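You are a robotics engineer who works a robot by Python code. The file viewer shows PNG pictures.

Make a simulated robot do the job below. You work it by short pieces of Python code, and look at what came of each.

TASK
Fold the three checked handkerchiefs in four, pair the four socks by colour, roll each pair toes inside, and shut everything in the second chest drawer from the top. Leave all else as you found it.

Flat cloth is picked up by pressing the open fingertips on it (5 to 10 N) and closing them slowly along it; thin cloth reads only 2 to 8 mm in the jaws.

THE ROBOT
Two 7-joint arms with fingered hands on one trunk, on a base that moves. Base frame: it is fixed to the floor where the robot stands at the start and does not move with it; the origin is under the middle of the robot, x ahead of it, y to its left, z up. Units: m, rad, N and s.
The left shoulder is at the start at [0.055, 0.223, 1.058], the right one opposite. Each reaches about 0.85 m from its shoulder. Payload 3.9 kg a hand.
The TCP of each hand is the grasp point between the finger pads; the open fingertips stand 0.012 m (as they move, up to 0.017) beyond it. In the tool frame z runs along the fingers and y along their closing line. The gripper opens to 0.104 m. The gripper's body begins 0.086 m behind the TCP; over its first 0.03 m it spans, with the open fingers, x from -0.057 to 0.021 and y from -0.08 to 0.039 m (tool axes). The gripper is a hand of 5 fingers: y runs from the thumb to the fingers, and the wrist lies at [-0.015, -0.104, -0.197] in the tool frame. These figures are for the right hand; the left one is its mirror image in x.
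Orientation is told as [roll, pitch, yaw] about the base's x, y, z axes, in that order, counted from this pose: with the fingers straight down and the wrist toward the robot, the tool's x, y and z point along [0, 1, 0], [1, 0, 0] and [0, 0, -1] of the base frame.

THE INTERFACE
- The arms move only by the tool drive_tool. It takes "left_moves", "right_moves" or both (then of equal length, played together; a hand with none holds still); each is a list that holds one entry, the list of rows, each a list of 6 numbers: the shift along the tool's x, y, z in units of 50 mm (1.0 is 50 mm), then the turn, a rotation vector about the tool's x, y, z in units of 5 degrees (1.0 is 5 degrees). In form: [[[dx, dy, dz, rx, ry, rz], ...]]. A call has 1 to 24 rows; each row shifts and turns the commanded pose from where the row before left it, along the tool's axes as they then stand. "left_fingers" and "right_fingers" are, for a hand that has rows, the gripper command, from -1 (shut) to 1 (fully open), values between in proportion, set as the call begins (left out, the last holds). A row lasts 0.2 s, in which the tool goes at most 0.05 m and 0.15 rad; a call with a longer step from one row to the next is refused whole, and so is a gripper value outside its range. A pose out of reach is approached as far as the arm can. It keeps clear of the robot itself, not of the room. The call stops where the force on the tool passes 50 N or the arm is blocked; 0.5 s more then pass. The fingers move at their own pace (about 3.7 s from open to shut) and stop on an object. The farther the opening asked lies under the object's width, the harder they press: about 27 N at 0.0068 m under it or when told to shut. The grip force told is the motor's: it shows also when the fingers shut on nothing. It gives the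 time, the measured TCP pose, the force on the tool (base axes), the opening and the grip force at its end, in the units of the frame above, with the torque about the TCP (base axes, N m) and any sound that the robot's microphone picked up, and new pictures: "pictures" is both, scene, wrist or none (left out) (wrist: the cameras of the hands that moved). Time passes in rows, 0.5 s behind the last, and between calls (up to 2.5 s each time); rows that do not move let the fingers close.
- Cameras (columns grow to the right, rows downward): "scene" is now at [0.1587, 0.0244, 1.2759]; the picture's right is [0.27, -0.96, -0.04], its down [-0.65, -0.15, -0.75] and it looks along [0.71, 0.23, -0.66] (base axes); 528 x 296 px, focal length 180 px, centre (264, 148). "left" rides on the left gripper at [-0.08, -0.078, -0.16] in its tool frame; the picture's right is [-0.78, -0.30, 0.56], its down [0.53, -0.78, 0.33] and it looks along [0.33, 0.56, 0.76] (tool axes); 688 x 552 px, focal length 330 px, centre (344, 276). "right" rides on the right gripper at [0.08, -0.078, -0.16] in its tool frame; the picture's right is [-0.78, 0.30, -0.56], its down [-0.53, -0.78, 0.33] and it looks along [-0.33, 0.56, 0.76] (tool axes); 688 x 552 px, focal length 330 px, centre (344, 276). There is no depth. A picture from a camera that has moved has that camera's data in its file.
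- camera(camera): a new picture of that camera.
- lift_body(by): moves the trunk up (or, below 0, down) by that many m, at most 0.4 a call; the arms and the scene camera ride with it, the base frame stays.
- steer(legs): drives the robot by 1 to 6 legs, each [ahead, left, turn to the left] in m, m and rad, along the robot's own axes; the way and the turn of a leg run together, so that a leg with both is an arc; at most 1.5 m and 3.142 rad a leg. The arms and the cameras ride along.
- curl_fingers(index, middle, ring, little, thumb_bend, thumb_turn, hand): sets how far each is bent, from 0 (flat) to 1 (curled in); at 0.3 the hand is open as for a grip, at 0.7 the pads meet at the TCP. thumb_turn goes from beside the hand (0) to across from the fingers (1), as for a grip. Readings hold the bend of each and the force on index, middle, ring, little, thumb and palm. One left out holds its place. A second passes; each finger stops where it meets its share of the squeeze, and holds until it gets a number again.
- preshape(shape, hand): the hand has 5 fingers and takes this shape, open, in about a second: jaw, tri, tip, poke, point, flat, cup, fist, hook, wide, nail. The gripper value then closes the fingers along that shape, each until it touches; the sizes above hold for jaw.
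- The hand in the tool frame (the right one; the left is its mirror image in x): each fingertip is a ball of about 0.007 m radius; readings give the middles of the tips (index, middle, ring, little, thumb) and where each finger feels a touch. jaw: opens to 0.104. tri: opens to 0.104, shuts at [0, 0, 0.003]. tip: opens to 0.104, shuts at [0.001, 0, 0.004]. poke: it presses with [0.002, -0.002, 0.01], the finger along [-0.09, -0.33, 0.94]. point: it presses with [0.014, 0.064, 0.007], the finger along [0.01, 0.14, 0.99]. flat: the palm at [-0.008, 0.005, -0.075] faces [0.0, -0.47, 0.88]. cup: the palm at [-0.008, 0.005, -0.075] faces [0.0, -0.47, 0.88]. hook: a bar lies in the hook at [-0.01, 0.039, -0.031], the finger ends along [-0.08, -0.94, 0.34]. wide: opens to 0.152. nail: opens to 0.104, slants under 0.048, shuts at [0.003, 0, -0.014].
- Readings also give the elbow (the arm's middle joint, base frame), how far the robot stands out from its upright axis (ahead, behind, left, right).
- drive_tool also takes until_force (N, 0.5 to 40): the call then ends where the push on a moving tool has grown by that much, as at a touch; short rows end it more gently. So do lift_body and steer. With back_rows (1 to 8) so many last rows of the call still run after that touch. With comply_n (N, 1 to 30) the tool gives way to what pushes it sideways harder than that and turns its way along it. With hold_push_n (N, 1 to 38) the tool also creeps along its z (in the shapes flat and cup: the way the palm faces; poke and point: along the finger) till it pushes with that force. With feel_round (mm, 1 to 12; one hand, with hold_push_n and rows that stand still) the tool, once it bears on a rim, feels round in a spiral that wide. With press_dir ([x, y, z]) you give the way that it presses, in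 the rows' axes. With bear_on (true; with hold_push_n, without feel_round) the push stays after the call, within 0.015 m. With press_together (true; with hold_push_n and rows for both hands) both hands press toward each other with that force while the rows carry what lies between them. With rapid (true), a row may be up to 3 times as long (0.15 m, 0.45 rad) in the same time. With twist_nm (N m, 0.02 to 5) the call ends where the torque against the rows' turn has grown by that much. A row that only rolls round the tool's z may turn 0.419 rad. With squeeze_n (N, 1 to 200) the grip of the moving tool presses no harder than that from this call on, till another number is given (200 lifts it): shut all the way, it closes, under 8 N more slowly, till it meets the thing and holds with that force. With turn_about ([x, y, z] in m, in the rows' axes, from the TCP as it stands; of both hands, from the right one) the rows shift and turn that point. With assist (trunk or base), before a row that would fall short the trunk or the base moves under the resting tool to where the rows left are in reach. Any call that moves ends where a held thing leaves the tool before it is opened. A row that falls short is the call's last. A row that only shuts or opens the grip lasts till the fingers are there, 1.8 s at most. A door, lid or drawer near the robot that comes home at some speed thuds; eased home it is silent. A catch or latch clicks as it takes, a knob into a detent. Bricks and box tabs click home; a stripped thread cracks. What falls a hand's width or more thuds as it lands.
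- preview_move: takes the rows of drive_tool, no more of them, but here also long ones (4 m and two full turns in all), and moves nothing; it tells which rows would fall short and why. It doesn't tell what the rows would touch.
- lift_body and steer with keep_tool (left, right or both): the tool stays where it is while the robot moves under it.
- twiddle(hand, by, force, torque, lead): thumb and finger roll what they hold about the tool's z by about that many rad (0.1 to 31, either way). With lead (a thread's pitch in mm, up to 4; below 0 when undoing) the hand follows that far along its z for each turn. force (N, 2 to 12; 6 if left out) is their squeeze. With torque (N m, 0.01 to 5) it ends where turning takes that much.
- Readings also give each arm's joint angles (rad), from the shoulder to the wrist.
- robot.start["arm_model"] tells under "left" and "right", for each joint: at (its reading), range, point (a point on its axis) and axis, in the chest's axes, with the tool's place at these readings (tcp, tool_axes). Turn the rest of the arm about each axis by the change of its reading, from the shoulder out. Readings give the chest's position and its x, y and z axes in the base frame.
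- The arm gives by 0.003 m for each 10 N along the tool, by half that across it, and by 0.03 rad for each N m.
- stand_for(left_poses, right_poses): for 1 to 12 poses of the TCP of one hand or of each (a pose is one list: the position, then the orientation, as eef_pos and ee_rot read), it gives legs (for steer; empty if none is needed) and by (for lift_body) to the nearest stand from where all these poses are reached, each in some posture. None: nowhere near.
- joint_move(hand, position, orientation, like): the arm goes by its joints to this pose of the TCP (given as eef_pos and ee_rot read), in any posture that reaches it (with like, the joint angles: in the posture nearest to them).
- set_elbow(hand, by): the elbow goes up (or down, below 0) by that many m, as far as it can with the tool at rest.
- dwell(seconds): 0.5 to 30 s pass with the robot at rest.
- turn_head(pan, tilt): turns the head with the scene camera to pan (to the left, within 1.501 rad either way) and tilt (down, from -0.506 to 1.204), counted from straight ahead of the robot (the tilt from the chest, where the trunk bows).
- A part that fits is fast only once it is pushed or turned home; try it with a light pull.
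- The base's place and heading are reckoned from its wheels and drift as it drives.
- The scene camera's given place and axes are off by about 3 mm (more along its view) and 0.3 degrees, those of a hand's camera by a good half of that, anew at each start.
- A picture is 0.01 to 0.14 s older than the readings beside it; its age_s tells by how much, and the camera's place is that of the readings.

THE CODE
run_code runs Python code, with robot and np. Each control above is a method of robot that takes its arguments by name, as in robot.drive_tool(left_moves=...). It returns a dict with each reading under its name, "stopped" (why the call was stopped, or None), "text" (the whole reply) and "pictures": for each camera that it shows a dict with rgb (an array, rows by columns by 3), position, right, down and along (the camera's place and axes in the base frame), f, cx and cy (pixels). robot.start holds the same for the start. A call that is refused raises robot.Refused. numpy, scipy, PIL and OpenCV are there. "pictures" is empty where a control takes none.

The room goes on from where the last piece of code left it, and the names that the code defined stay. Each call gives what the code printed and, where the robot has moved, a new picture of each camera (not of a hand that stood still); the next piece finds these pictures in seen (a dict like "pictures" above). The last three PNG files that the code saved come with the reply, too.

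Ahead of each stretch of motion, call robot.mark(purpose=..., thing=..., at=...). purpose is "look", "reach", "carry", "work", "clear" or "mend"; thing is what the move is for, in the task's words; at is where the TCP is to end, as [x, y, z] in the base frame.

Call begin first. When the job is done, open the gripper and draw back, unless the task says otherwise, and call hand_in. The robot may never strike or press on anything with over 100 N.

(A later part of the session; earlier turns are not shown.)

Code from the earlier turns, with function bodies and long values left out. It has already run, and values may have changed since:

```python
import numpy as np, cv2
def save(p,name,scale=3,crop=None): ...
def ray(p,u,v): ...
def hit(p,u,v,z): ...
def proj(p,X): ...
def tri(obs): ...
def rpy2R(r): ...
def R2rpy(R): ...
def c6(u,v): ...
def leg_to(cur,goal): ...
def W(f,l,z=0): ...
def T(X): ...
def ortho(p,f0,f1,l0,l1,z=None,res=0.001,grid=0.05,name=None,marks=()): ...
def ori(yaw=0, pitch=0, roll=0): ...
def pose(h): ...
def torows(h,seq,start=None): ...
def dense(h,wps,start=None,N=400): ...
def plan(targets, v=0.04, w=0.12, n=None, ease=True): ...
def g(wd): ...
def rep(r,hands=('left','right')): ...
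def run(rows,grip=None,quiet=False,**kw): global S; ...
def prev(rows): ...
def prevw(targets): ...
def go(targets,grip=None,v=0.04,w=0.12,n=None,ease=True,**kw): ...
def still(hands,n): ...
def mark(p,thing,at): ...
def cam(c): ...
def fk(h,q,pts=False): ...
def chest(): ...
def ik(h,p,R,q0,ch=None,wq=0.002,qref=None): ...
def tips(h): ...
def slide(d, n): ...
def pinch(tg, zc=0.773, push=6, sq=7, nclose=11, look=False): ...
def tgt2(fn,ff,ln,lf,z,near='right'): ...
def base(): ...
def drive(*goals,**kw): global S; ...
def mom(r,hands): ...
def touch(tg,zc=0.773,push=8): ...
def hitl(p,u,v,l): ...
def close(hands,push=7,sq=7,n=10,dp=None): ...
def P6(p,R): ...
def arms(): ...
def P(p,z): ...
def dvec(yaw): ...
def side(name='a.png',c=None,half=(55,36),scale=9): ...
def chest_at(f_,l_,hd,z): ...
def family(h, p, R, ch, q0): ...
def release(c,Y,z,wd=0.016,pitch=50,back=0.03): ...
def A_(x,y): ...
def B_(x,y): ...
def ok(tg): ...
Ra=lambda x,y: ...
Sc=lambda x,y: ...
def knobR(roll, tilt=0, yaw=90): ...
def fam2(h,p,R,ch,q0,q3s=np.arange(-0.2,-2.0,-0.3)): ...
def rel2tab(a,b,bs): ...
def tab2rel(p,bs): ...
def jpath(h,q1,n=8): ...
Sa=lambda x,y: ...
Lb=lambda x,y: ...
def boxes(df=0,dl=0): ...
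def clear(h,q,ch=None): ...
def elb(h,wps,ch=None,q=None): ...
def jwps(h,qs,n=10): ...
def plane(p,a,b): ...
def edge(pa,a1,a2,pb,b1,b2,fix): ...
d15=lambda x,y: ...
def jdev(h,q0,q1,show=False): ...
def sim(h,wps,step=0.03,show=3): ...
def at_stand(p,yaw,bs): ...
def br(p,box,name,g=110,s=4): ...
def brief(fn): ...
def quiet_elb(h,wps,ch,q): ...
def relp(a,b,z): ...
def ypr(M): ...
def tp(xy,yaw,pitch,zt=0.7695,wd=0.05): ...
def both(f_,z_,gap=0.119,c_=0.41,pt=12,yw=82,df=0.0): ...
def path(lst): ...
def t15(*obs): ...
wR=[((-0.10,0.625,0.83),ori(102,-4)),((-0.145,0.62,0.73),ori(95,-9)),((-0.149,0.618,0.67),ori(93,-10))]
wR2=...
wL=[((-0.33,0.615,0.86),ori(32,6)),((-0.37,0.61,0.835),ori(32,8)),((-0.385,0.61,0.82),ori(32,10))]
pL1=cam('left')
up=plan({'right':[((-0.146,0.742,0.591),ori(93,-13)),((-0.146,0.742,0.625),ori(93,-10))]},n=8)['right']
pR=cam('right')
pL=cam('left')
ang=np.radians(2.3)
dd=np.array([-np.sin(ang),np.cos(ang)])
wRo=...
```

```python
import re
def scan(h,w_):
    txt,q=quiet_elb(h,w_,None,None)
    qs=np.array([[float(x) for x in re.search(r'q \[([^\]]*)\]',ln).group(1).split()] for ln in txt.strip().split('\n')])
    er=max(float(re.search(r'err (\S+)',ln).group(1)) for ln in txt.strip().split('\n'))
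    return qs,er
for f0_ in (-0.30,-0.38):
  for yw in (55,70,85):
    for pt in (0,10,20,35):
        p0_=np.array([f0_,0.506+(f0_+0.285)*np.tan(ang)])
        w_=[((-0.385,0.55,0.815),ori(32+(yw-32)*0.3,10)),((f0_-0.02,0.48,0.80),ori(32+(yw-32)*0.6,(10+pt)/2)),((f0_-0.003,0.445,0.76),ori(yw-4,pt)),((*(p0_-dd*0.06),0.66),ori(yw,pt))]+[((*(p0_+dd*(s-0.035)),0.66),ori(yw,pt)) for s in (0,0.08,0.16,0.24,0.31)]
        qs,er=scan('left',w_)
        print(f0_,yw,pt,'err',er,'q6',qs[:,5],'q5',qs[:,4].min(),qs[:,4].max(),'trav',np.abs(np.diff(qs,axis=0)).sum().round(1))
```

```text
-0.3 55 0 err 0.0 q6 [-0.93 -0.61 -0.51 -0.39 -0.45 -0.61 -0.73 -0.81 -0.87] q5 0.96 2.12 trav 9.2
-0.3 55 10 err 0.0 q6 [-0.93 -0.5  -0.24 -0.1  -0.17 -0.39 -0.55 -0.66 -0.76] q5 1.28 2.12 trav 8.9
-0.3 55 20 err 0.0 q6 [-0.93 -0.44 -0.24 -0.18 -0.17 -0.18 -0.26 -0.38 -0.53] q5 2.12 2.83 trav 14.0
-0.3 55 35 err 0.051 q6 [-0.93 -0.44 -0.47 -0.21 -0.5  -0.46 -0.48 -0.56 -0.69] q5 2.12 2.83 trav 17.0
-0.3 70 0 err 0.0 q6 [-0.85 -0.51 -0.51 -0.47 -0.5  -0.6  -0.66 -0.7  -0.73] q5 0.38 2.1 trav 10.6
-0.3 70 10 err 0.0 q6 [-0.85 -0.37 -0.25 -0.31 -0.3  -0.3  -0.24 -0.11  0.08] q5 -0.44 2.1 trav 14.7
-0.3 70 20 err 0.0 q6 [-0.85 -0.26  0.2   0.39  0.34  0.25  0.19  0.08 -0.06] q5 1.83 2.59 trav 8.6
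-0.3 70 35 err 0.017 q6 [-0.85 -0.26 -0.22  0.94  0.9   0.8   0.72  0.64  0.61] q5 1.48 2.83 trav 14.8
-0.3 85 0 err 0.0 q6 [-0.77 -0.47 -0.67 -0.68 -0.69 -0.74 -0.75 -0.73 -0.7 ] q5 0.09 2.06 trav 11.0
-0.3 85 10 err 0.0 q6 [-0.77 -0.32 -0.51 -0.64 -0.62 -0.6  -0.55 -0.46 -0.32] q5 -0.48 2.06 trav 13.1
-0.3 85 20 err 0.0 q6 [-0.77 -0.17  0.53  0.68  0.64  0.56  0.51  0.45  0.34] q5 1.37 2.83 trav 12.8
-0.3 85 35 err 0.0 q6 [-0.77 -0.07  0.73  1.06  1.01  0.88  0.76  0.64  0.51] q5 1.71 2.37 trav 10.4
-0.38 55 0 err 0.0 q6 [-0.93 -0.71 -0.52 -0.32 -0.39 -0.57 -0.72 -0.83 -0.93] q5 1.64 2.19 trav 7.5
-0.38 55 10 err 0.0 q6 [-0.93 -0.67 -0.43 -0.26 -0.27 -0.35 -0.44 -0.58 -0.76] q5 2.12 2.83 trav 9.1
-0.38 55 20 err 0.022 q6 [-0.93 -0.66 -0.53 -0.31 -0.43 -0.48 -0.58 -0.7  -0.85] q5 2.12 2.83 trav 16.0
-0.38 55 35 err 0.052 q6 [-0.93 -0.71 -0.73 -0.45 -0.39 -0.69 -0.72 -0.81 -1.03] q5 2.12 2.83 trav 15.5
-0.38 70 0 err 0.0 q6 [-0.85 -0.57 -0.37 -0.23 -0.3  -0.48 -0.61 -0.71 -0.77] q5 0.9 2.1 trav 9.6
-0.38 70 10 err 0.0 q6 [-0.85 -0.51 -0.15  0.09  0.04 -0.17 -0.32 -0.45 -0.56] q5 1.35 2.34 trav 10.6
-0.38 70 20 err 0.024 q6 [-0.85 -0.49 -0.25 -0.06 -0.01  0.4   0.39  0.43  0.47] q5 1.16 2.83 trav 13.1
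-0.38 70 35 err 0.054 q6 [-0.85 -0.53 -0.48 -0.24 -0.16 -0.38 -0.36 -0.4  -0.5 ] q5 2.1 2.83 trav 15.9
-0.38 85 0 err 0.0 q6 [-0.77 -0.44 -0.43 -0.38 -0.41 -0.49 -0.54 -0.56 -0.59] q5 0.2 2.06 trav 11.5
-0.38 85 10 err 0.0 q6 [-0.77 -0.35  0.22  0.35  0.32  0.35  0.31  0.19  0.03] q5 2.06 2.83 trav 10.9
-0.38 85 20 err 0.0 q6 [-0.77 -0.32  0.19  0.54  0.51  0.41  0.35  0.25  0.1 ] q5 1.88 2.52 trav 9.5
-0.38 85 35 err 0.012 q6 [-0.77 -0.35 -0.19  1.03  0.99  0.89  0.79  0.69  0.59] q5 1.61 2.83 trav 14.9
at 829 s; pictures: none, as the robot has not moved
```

```python
wRo=[((-0.135,0.715,0.69),ori(96,-6)),((-0.10,0.67,0.79),ori(112,0)),((-0.04,0.635,0.865),ori(135,3))]
wLo=[((-0.375,0.575,0.818),ori(42,7)),((-0.355,0.52,0.81),ori(56,4)),((-0.325,0.445,0.79),ori(72,1))]
wL2=[((-0.305,0.422,0.725),ori(82,0)),((-0.30,0.428,0.635),ori(85,0))]
push=[((-0.30-0.04*s,0.428+s,0.632),ori(85,0)) for s in (0.1,0.2,0.34)]
print(ok({'left':wLo,'right':wRo}),ok({'left':wLo+wL2+push}))
elb('left',wLo+wL2+push);elb('right',wRo)
if ok({'left':wLo,'right':wRo}):
    mark('clear','yellow handkerchief',(-0.04,0.635,0.865))
    r=go({'left':wLo,'right':wRo},v=0.035)
    pS=cam('scene');pR=cam('right');pL=cam('left')
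    save(pS,'s.png',5,crop=(140,100,340,220))
    ortho(pL,-0.62,0.08,0.56,0.84,z=0.57,res=0.0006,grid=0.05,name='a.png')
    ortho(pR,-0.62,0.08,0.56,0.84,z=0.57,res=0.0006,grid=0.05,name='b.png')
```

```text
True True
  left [-0.375  0.575  0.818] err 0.000 0.00 elbow [-0.504  0.199  1.021] q [ 0.88  1.31 -0.87  1.77  1.94 -0.96 -0.89] (0.134, 'hand', 'front')
  left [-0.355  0.52   0.81 ] err 0.000 0.00 elbow [-0.505  0.145  1.071] q [ 0.79  1.54 -0.95  2.09  1.7  -0.67 -0.45] (0.115, 'hand', 'front')
  left [-0.325  0.445  0.79 ] err 0.000 0.00 elbow [-0.493  0.102  1.116] q [ 0.85  1.74 -1.24  2.42  0.98 -0.51  0.4 ] (0.097, 'hand', 'front')
  left [-0.305  0.422  0.725] err 0.000 0.00 elbow [-0.501  0.125  1.082] q [ 0.74  1.61 -1.44  2.45  0.24 -0.61  1.09] (0.054, 'hand', 'front')
  left [-0.3    0.428  0.635] err 0.000 0.00 elbow [-0.499  0.158  1.014] q [ 0.57  1.38 -1.46  2.22 -0.09 -0.64  1.34] (0.032, 'hand', 'front')
  left [-0.304  0.528  0.632] err 0.000 0.00 elbow [-0.492  0.218  0.978] q [ 0.83  1.18 -1.49  2.02  0.28 -0.65  1.07] (-0.03, 'hand', 'front')
  left [-0.308  0.628  0.632] err 0.000 0.00 elbow [-0.472  0.291  0.961] q [ 1.03  0.97 -1.52  1.73  0.57 -0.64  0.86] (0.011, 'hand', 'front')
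  left [-0.314  0.768  0.632] err 0.000 0.00 elbow [-0.408  0.395  0.948] q [ 1.18  0.61 -1.51  1.14  1.   -0.57  0.42] (0.02, 'hand', 'chest')
  right [-0.135  0.715  0.69 ] err 0.000 0.00 elbow [0.185 0.607 0.953] q [ 1.28  0.09 -1.6   1.34  0.63 -1.37  1.54] (0.037, 'hand', 'k1r')
  right [-0.1   0.67  0.79] err 0.000 0.00 elbow [0.252 0.63  0.999] q [ 1.41  0.31 -1.58  1.86  0.65 -1.47  1.46] (0.057, 'hand', 'k1r')
  right [-0.04   0.635  0.865] err 0.000 0.00 elbow [0.349 0.624 1.044] q [ 1.54  0.62 -1.51  2.21  0.83 -1.28  1.13] (0.105, 'hand', 'top')
t 831.7 stopped: None
  left [-0.3248  0.4447  0.7896] rpy [ 0.1 -1.5 71.9] F [-0.3  0.3  0.3] w 0.0508 gf 0.0 ff [0.1, 0.0, 0.0, 0.0, 0.0, 0.0]
  right [-0.0393  0.6338  0.8638] rpy [ -0.3  -3.3 134.6] F [-0.7 -0.2  0.3] w 0.0502 gf 0.1 ff [0.1, 0.0, 0.0, 0.0, 0.1, 0.1]
  > left joints allow a turn about the tool's z of: [0.0, -0.175]
  > right joints allow a turn about the tool's z of: [1.92, -3.84]
at 832 s; pictures: scene, right, left, s.png, a.png, b.png
```

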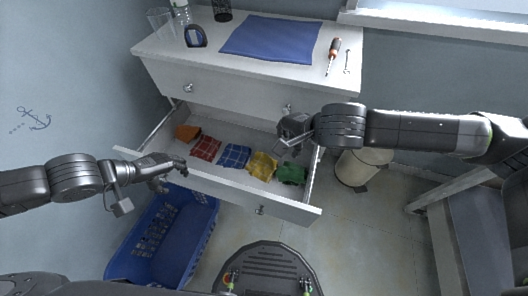

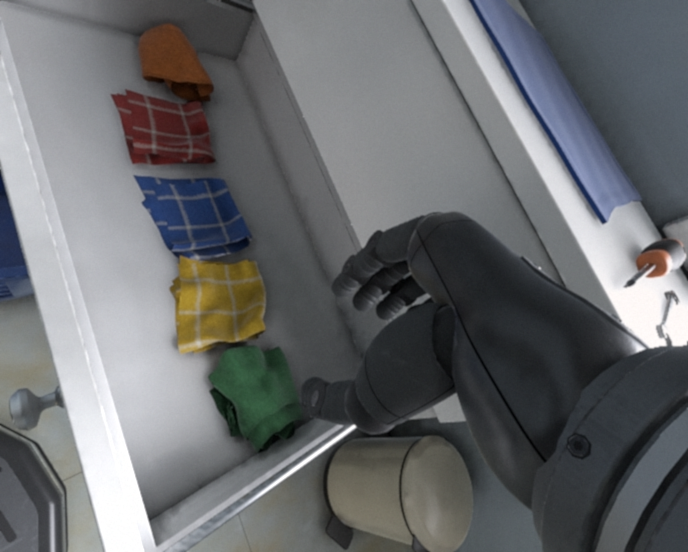

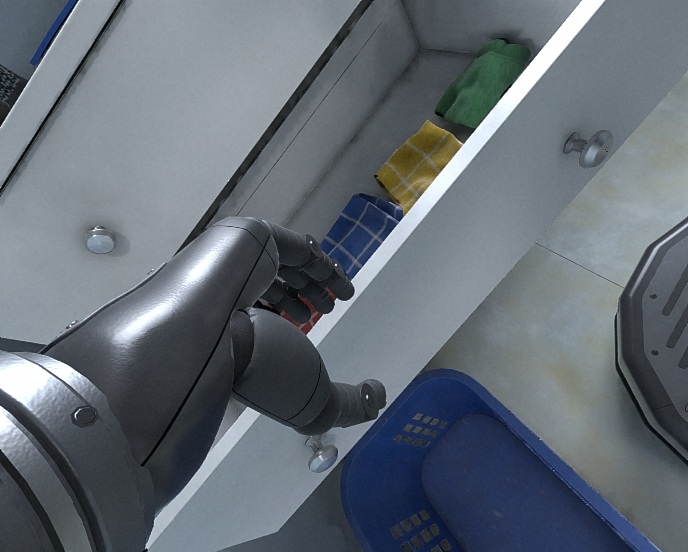

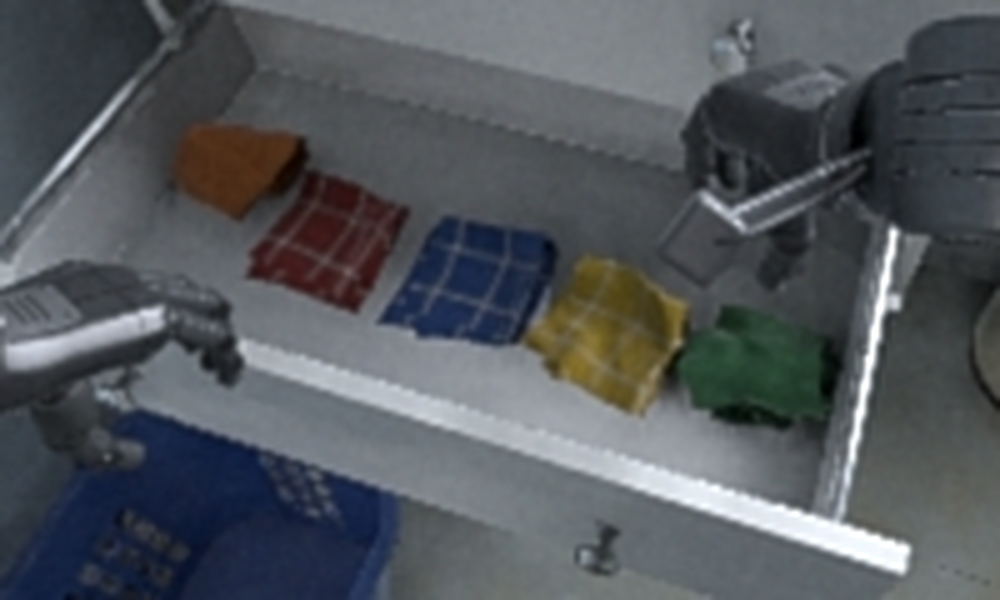

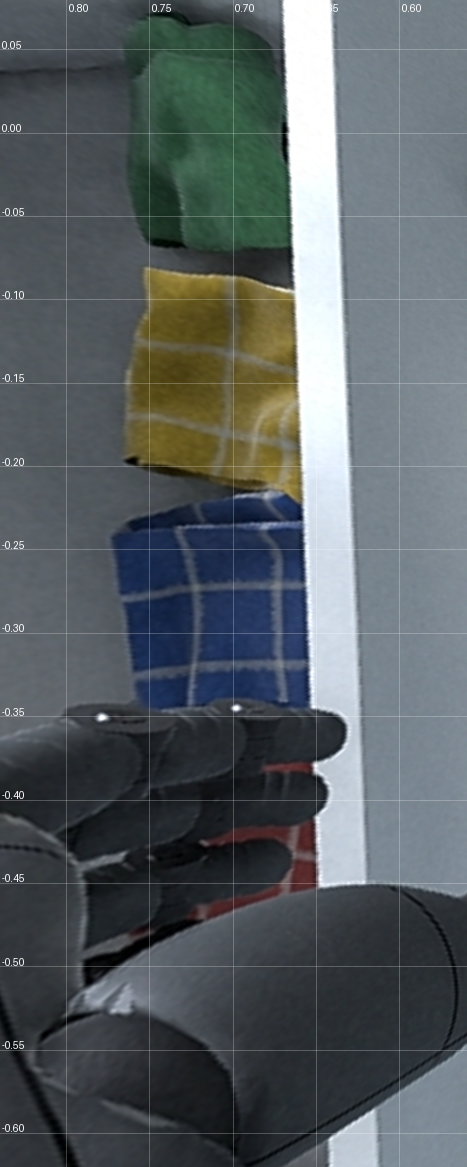

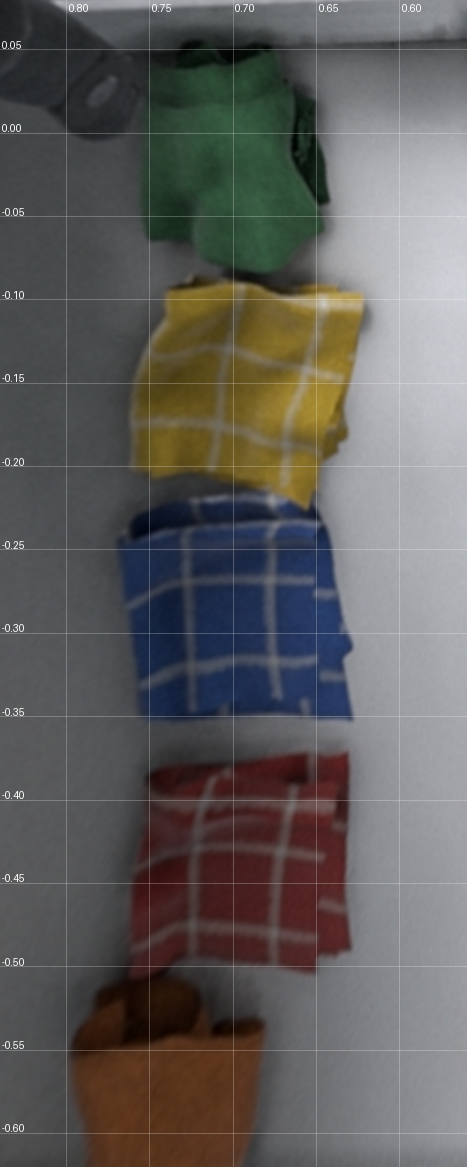

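```python
br(pR,(100,10,260,180),'a.png',g=170,s=6);br(pR,(150,230,330,460),'b.png',g=190,s=5);br(pL,(300,20,560,260),'c.png',g=170,s=4)
for nm,(a_,b_) in {'y far right':((428,120),(266,330)),'y far left':((375,176),(256,262))}.items():
    X,e=tri([(pL,*a_),(pR,*b_)]);print(nm,T(X),e)
```

```text
y far right [-0.0906  0.7301  0.5903] [array([-0.1, -0. ]), array([-0. ,  0.1])]
y far left [-0.1979  0.7583  0.5748] [array([-0.5, -0.1]), array([-0.3,  0.4])]
at 832 s; pictures: a.png, b.png, c.png
```

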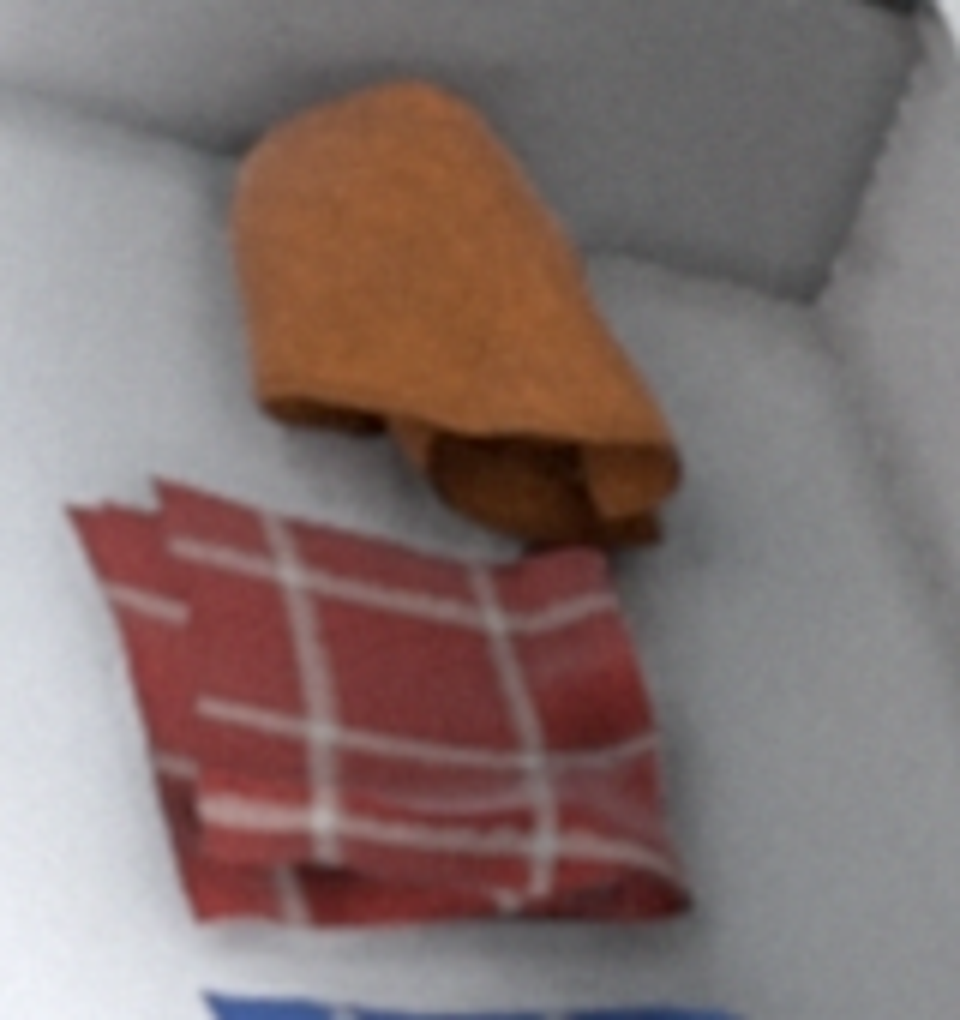

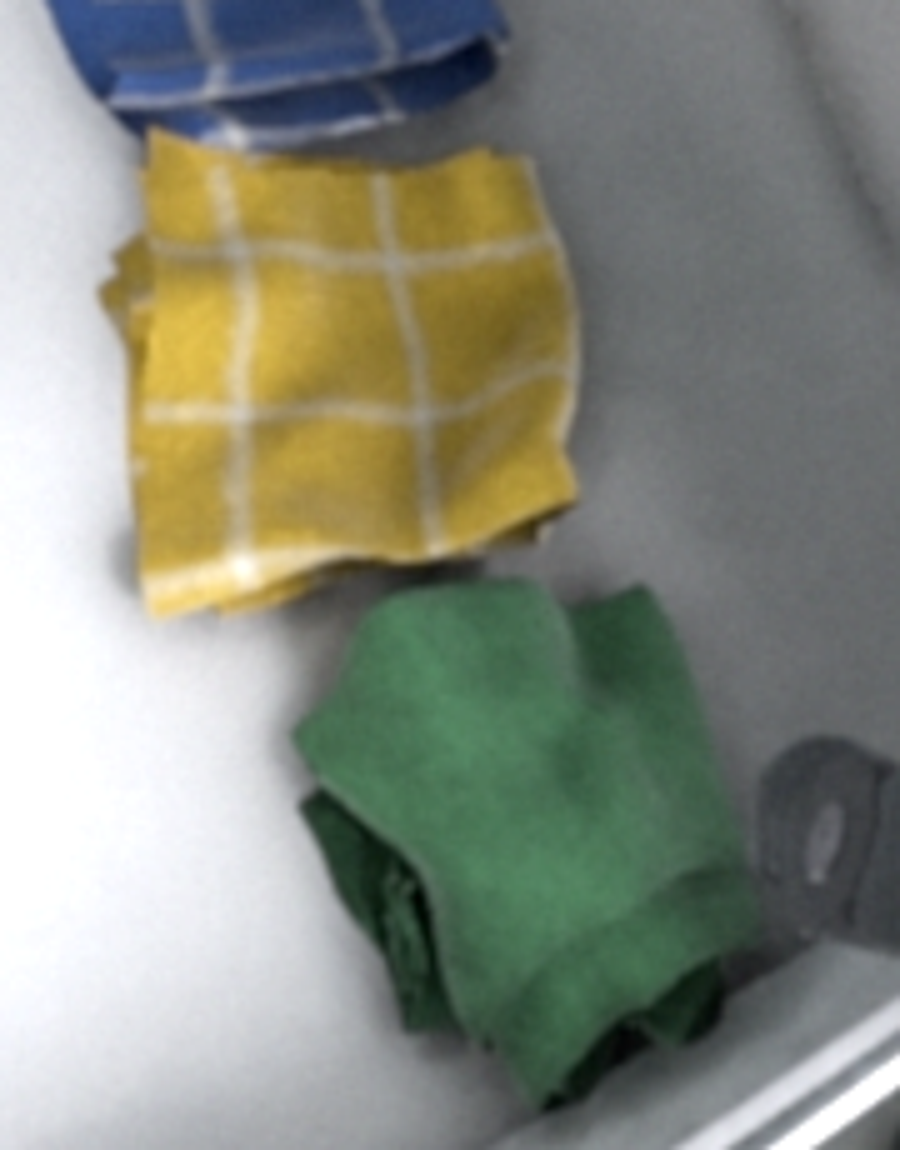

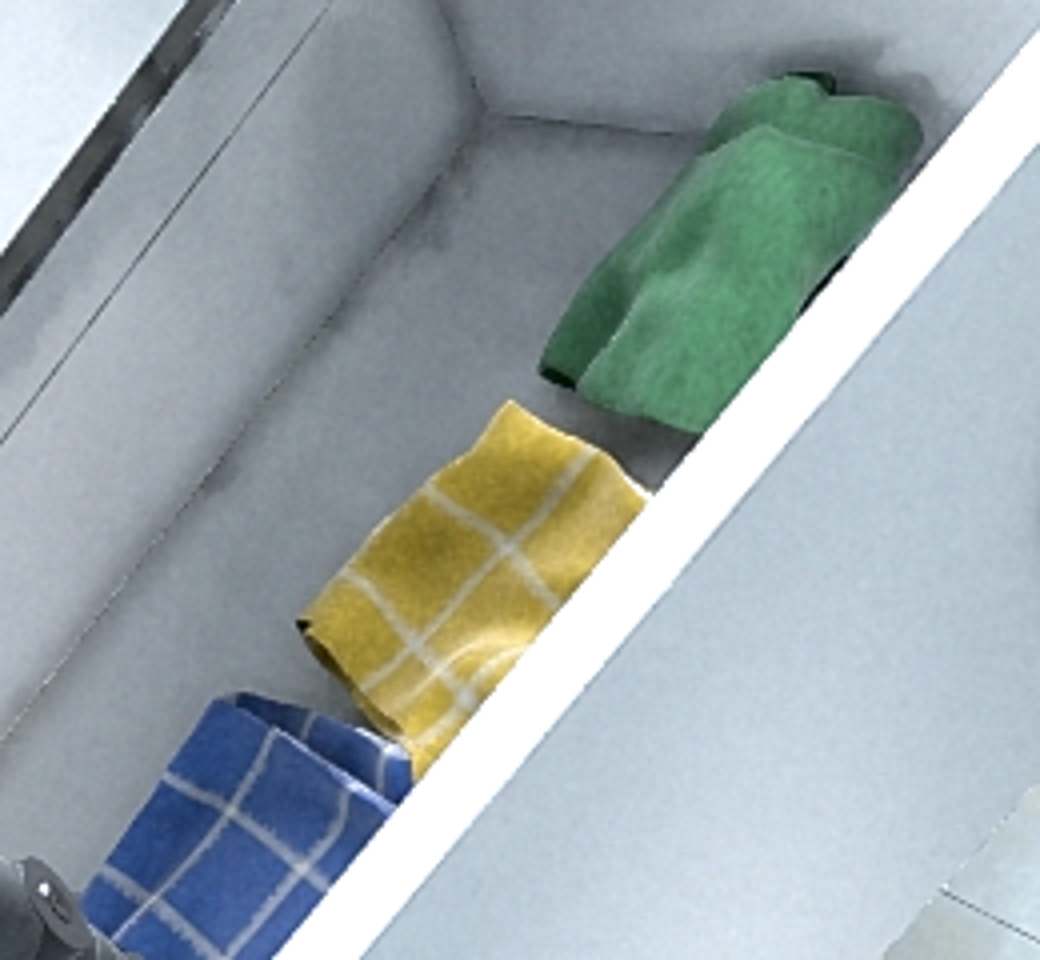

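```python
mark('reach','front of the second drawer',(-0.30,0.44,0.635))
r=go({'left':[((-0.305,0.422,0.725),ori(82,0)),((-0.30,0.425,0.655),ori(85,0)),((-0.30,0.44,0.634),ori(86,0))]},v=0.025)
F_0=np.array(r['left_wrist_force'])
mark('work','shut the second drawer',(-0.313,0.76,0.632))
r=go({'left':[((-0.304,0.54,0.632),ori(87,0)),((-0.308,0.64,0.632),ori(88,0)),((-0.3115,0.728,0.632),ori(88,0))]},v=0.016)
print(r['text'][-900:])
pS=cam('scene');pR=cam('right');pL=cam('left')
save(pS,'s.png',4,crop=(110,20,390,220))
```

```text
t 833.8 stopped: None
  left [-0.3     0.4383  0.6337] rpy [-0.2 -0.3 86.1] F [-0.3 -3.1  1.6] w 0.0503 gf 0.1 ff [0.1, 3.3, 0.0, 0.0, 0.1, 0.0]
  > left_touch: [-, [0.0115, 0.0619, -0.0357], -, -, -]
  > left joints allow a turn about the tool's z of: [0.349, -2.094]
t 838.3 stopped: None
  left [-0.3099  0.7274  0.629 ] rpy [ 0.4  0.  87.5] F [ 1.4 -8.2  2.4] w 0.052 gf 0.0 ff [0.1, 8.1, 0.0, 0.1, 0.0, 0.0]
  > left_touch: [-, [0.0122, 0.0638, -0.0352], -, -, -]
  > left joints allow a turn about the tool's z of: [0.175, -2.094]
36]
right_ee_rot: [-0.005, -0.058, 0.574]
right_wrist_force: [0.1, 0.9, 0.1]
right_moment: [-0.13, -0.02, -0.02]
right_gripper_width: 0.0502
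right_gripper_force: 0.0
right_shape: jaw
right_bend: [0.5, 0.5, 0.5, 0.5, 0.51, 1.0]
right_finger forces: [0.1, 0.0, 0.0, 0.1, 0.1, 0.0]
right_fingertips: [[0.0061, 0.0333, 0.0041], [-0.0109, 0.0332, 0.0039], [-0.0281, 0.0348, 0.0003], [-0.0428, 0.0354, -0.0116], [-0.0003, -0.0344, 0.0033]]
right_joint angles: [1.543, 0.613, -1.524, 2.213, 0.813, -1.293, 1.147]
right_elbow: [0.541, -0.468, 1.045]
left joints allow a turn about the tool's z of: [0.175, -2.094]
trunk travel left (down, up): [-0.207, 0.184]
robot x, y, heading: [0.2036, -0.0884, 0.05]
stands out: [0.66, 0.41, 0.49, 0.46]
chest position: [0.2063, -0.0887, 1.0905]
chest axes: [[0.9912, 0.0493, -0.1228], [-0.0497, 0.9988, -0.0005], [0.1226, 0.0066, 0.9924]]
head pan, tilt: [0.099, 0.852]
at 839 s; pictures: scene, left, s.png
```

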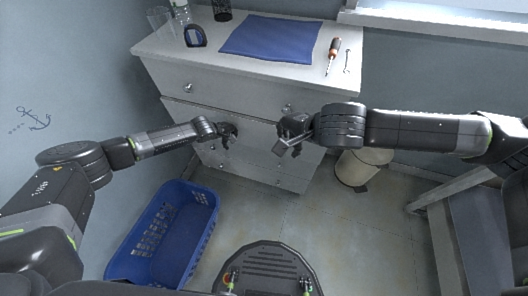

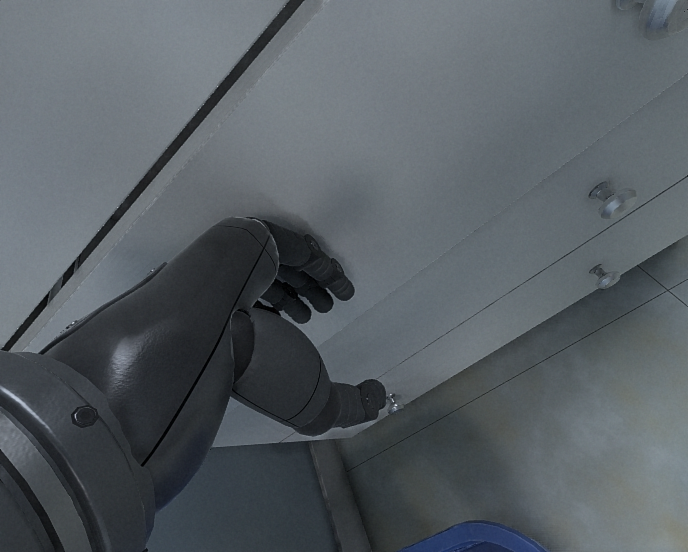

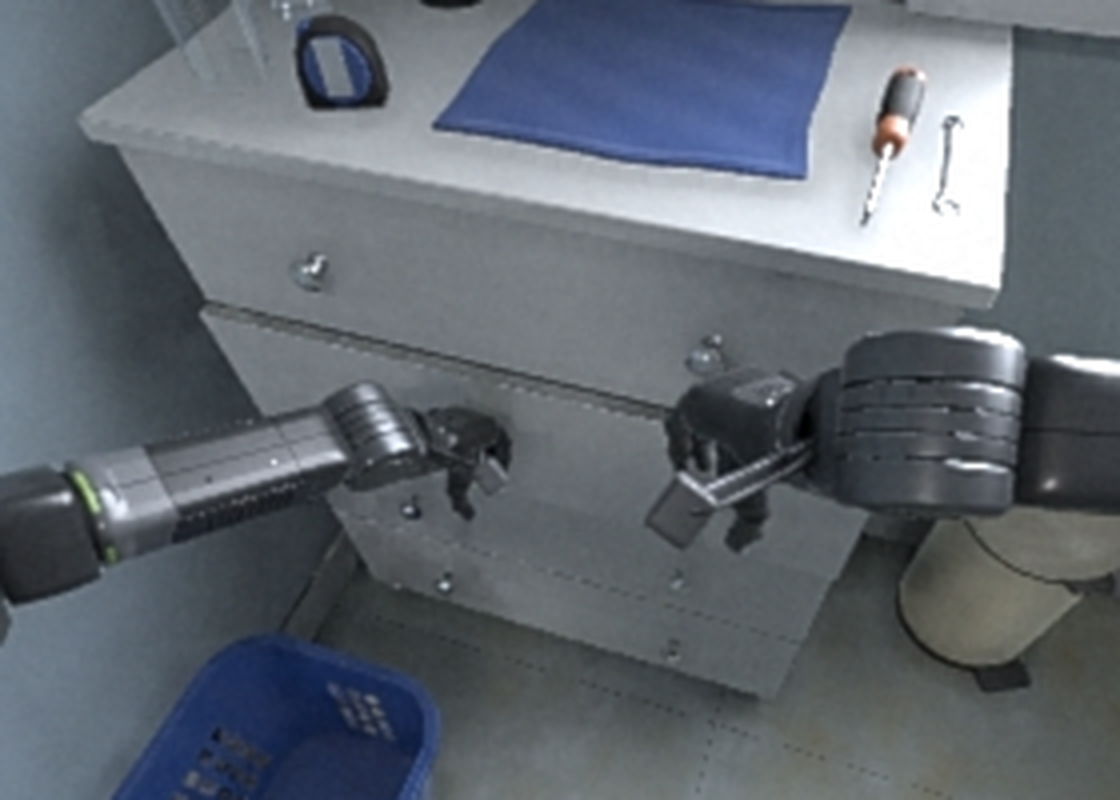

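```python
r=go({'left':[((-0.313,0.766,0.631),ori(88,0))]},n=14,ease=False,until_force=10)
print([ln for ln in r['text'].split('\n') if 'sound' in ln.lower() or 'click' in ln.lower() or 'thud' in ln.lower()])
pS=cam('scene');pR=cam('right');pL=cam('left')
save(pR,'r.png',1.5)
```

```text
t 841.1 stopped: stopped in row 10 (left hand): the force on the tool changed by as much as was asked; the commanded pose now lies on the row's line, as far along as the tool got
  left [-0.3126  0.7475  0.6293] rpy [ 0.1 -0.2 88.1] F [ 1.1 -8.1  1.3] w 0.0512 gf 0.1 ff [0.1, 8.5, 0.1, 0.0, 0.1, 0.1]
  > left_touch: [-, [0.0108, 0.0634, -0.0347], -, -, -]
  > left joints allow a turn about the tool's z of: [0.175, -1.92]
  > heard: click
  > stopped in row 10 (left hand): the force on the tool changed by as much as was asked; the commanded pose now lies on the row's line, as far along as the tool got
['heard: click']
at 841 s; pictures: scene, left, r.png
```

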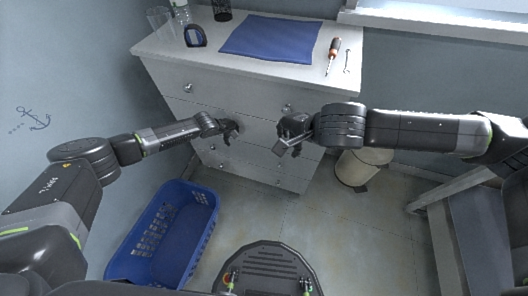

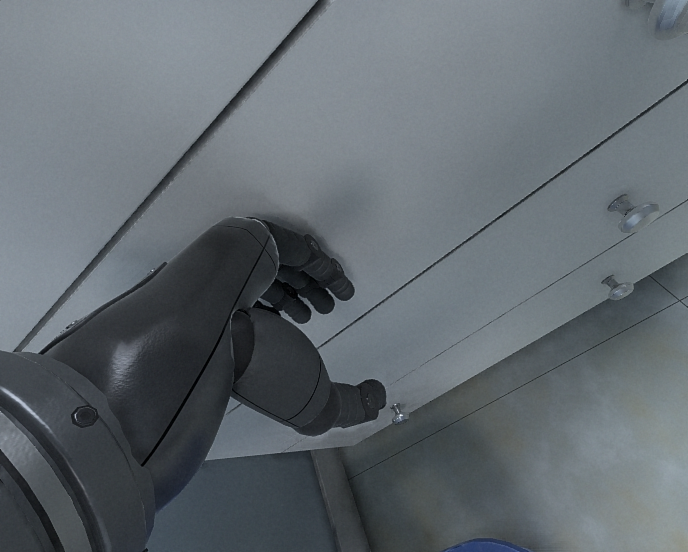

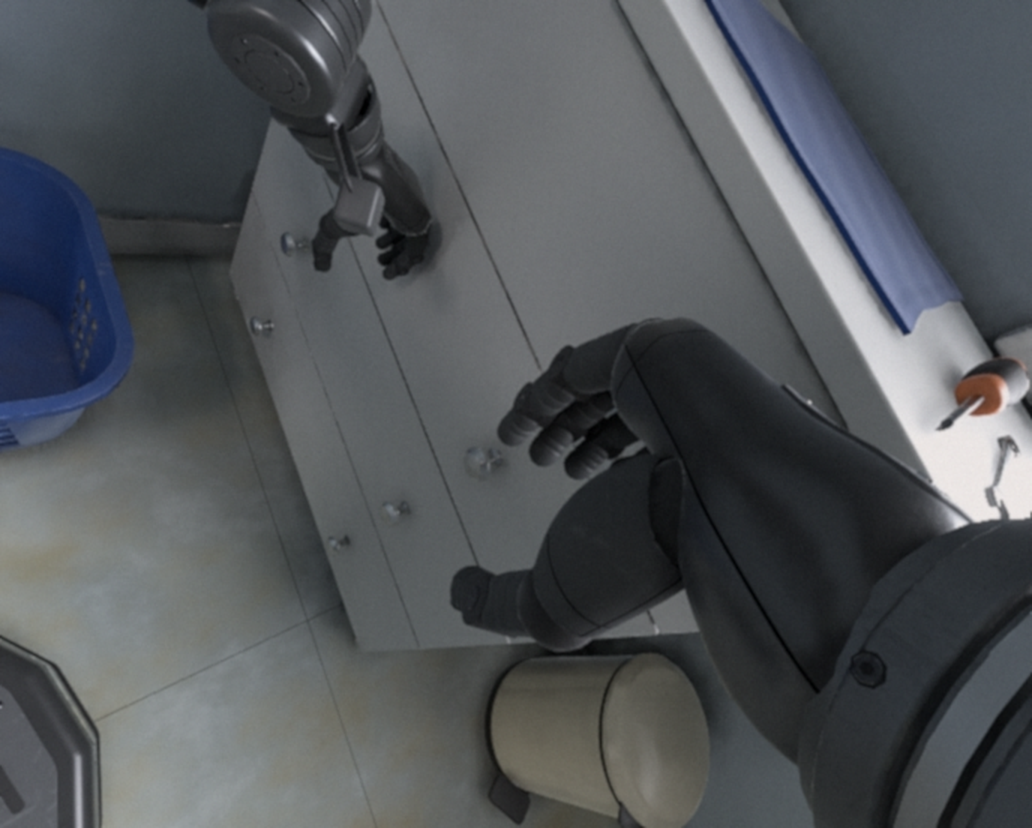

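```python
tg={'left':[((-0.315,0.68,0.645),ori(85,0)),((-0.335,0.56,0.76),ori(65,0))],'right':[((-0.03,0.625,0.865),ori(138,3)),((-0.01,0.605,0.865),ori(142,3))]}
assert ok(tg)
mark('clear','second drawer',(-0.335,0.56,0.76))
r=go(tg,grip={'left':0.104,'right':0.104},v=0.024)
pS=cam('scene');pR=cam('right');pL=cam('left')
save(pS,'s.png',2.5);save(pL,'l.png',1.5);save(pR,'r.png',1.5)
```

```text
t 844.5 stopped: None
  left [-0.3353  0.5631  0.763 ] rpy [-0.3  0.4 65.1] F [-0.5  0.1  0.3] w 0.0971 gf 0.0 ff [0.1, 0.1, 0.1, 0.0, 0.1, 0.1]
  right [-0.0105  0.6047  0.8655] rpy [ -0.2  -3.  141.7] F [-0.5 -0.2  0.1] w 0.0969 gf 0.0 ff [0.0, 0.0, 0.1, 0.0, 0.0, 0.0]
  > left joints allow a turn about the tool's z of: [3.142, -2.618]
  > right joints allow a turn about the tool's z of: [1.92, -4.014]
at 845 s; pictures: scene, right, left, s.png, l.png, r.png
```

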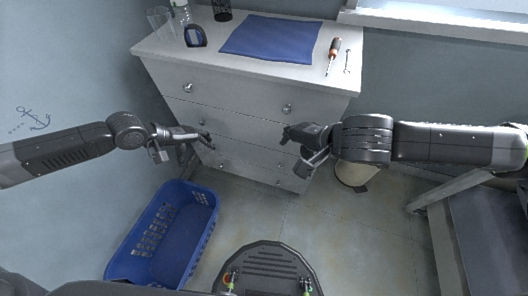

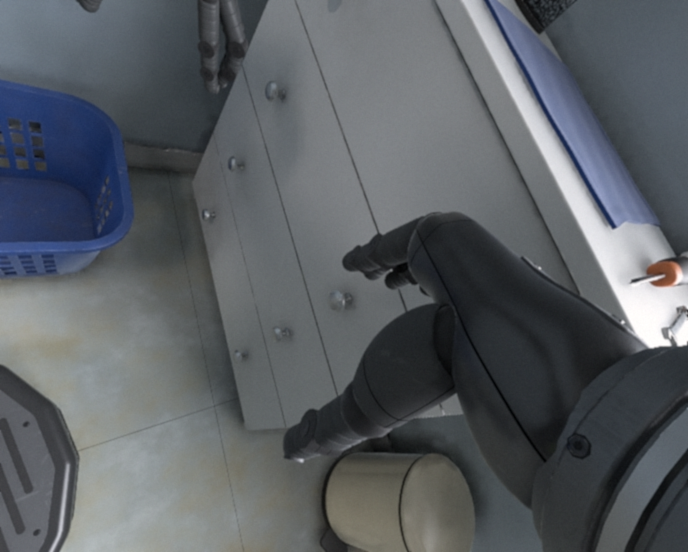

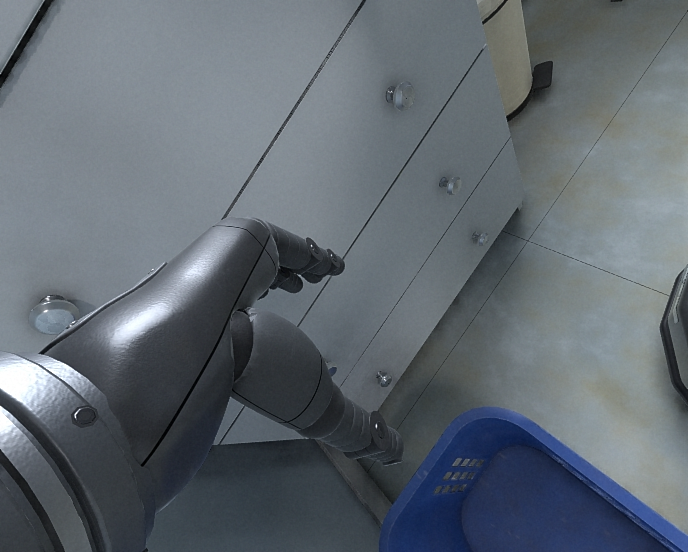

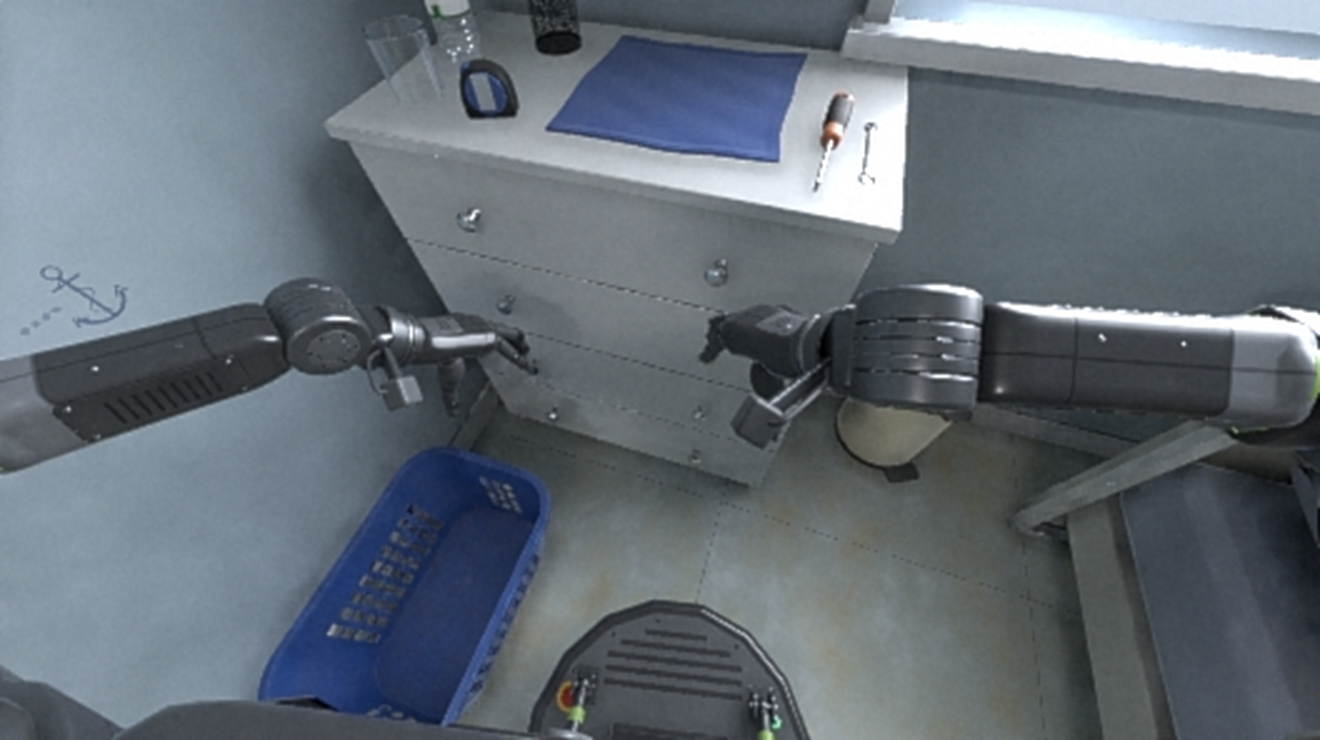

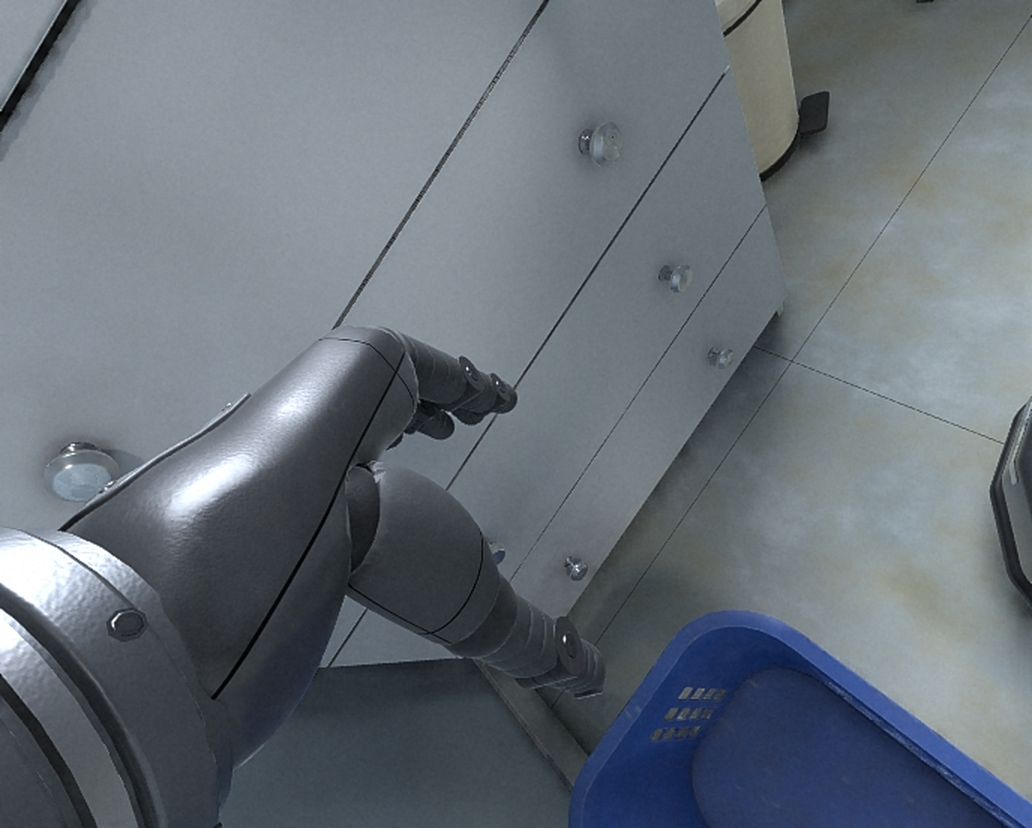

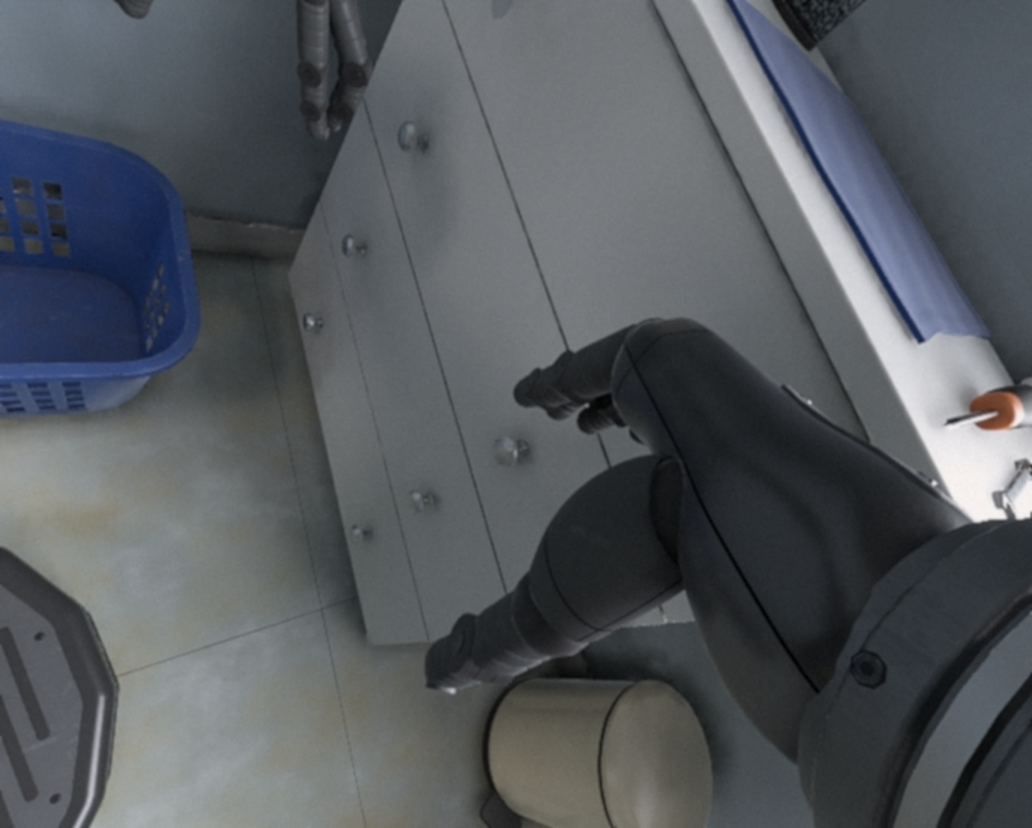

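```python
print('k2r',t15((pL,606,144),(pR,508,451)))
print('k3r',t15((pL,680,279),(pR,420,499)))
print('k4r',t15((pL,724,358),(pR,357,532)))
pL=cam('left');pR=cam('right')
save(pL,'l.png',5,crop=(440,0,560,160));save(pR,'r.png',6,crop=(120,20,230,200))
```

```text
k2r (array([-0.0925,  0.8011,  0.629 ]), np.float64(0.9))
k3r (array([-0.0947,  0.8007,  0.417 ]), np.float64(1.8))
k4r (array([-0.0965,  0.7932,  0.1989]), np.float64(0.2))
at 847 s; pictures: l.png, r.png
```

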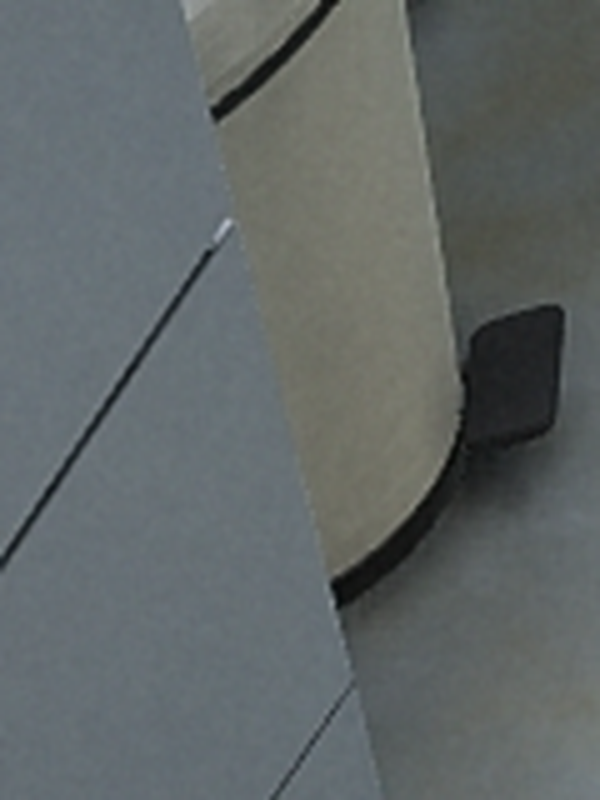

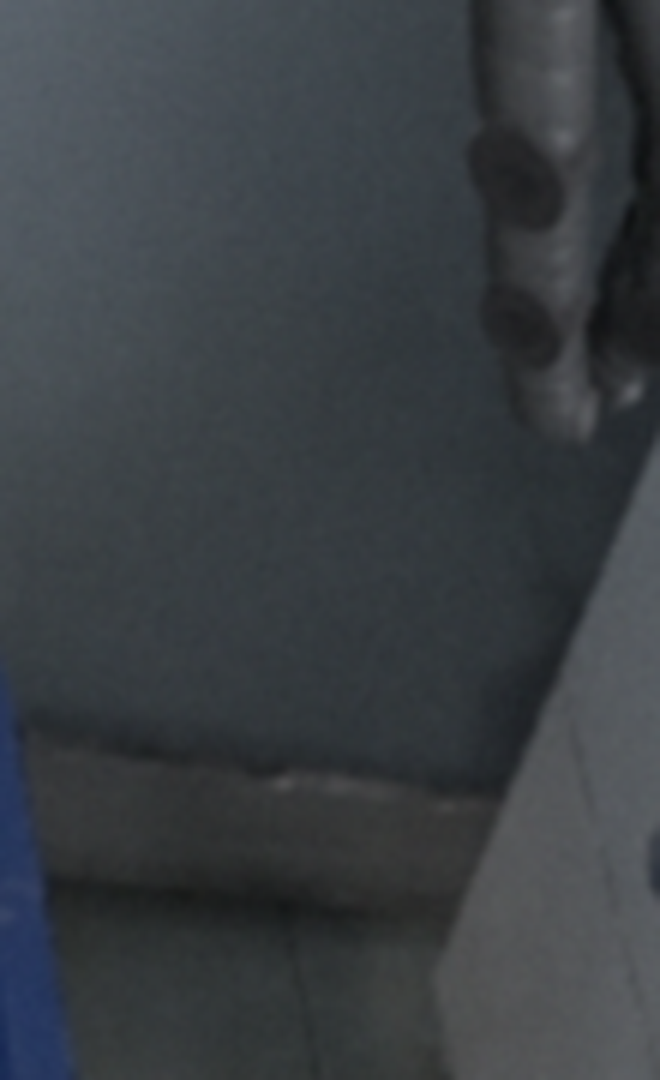

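Request:
hand_in()

```text
Handed in.
```

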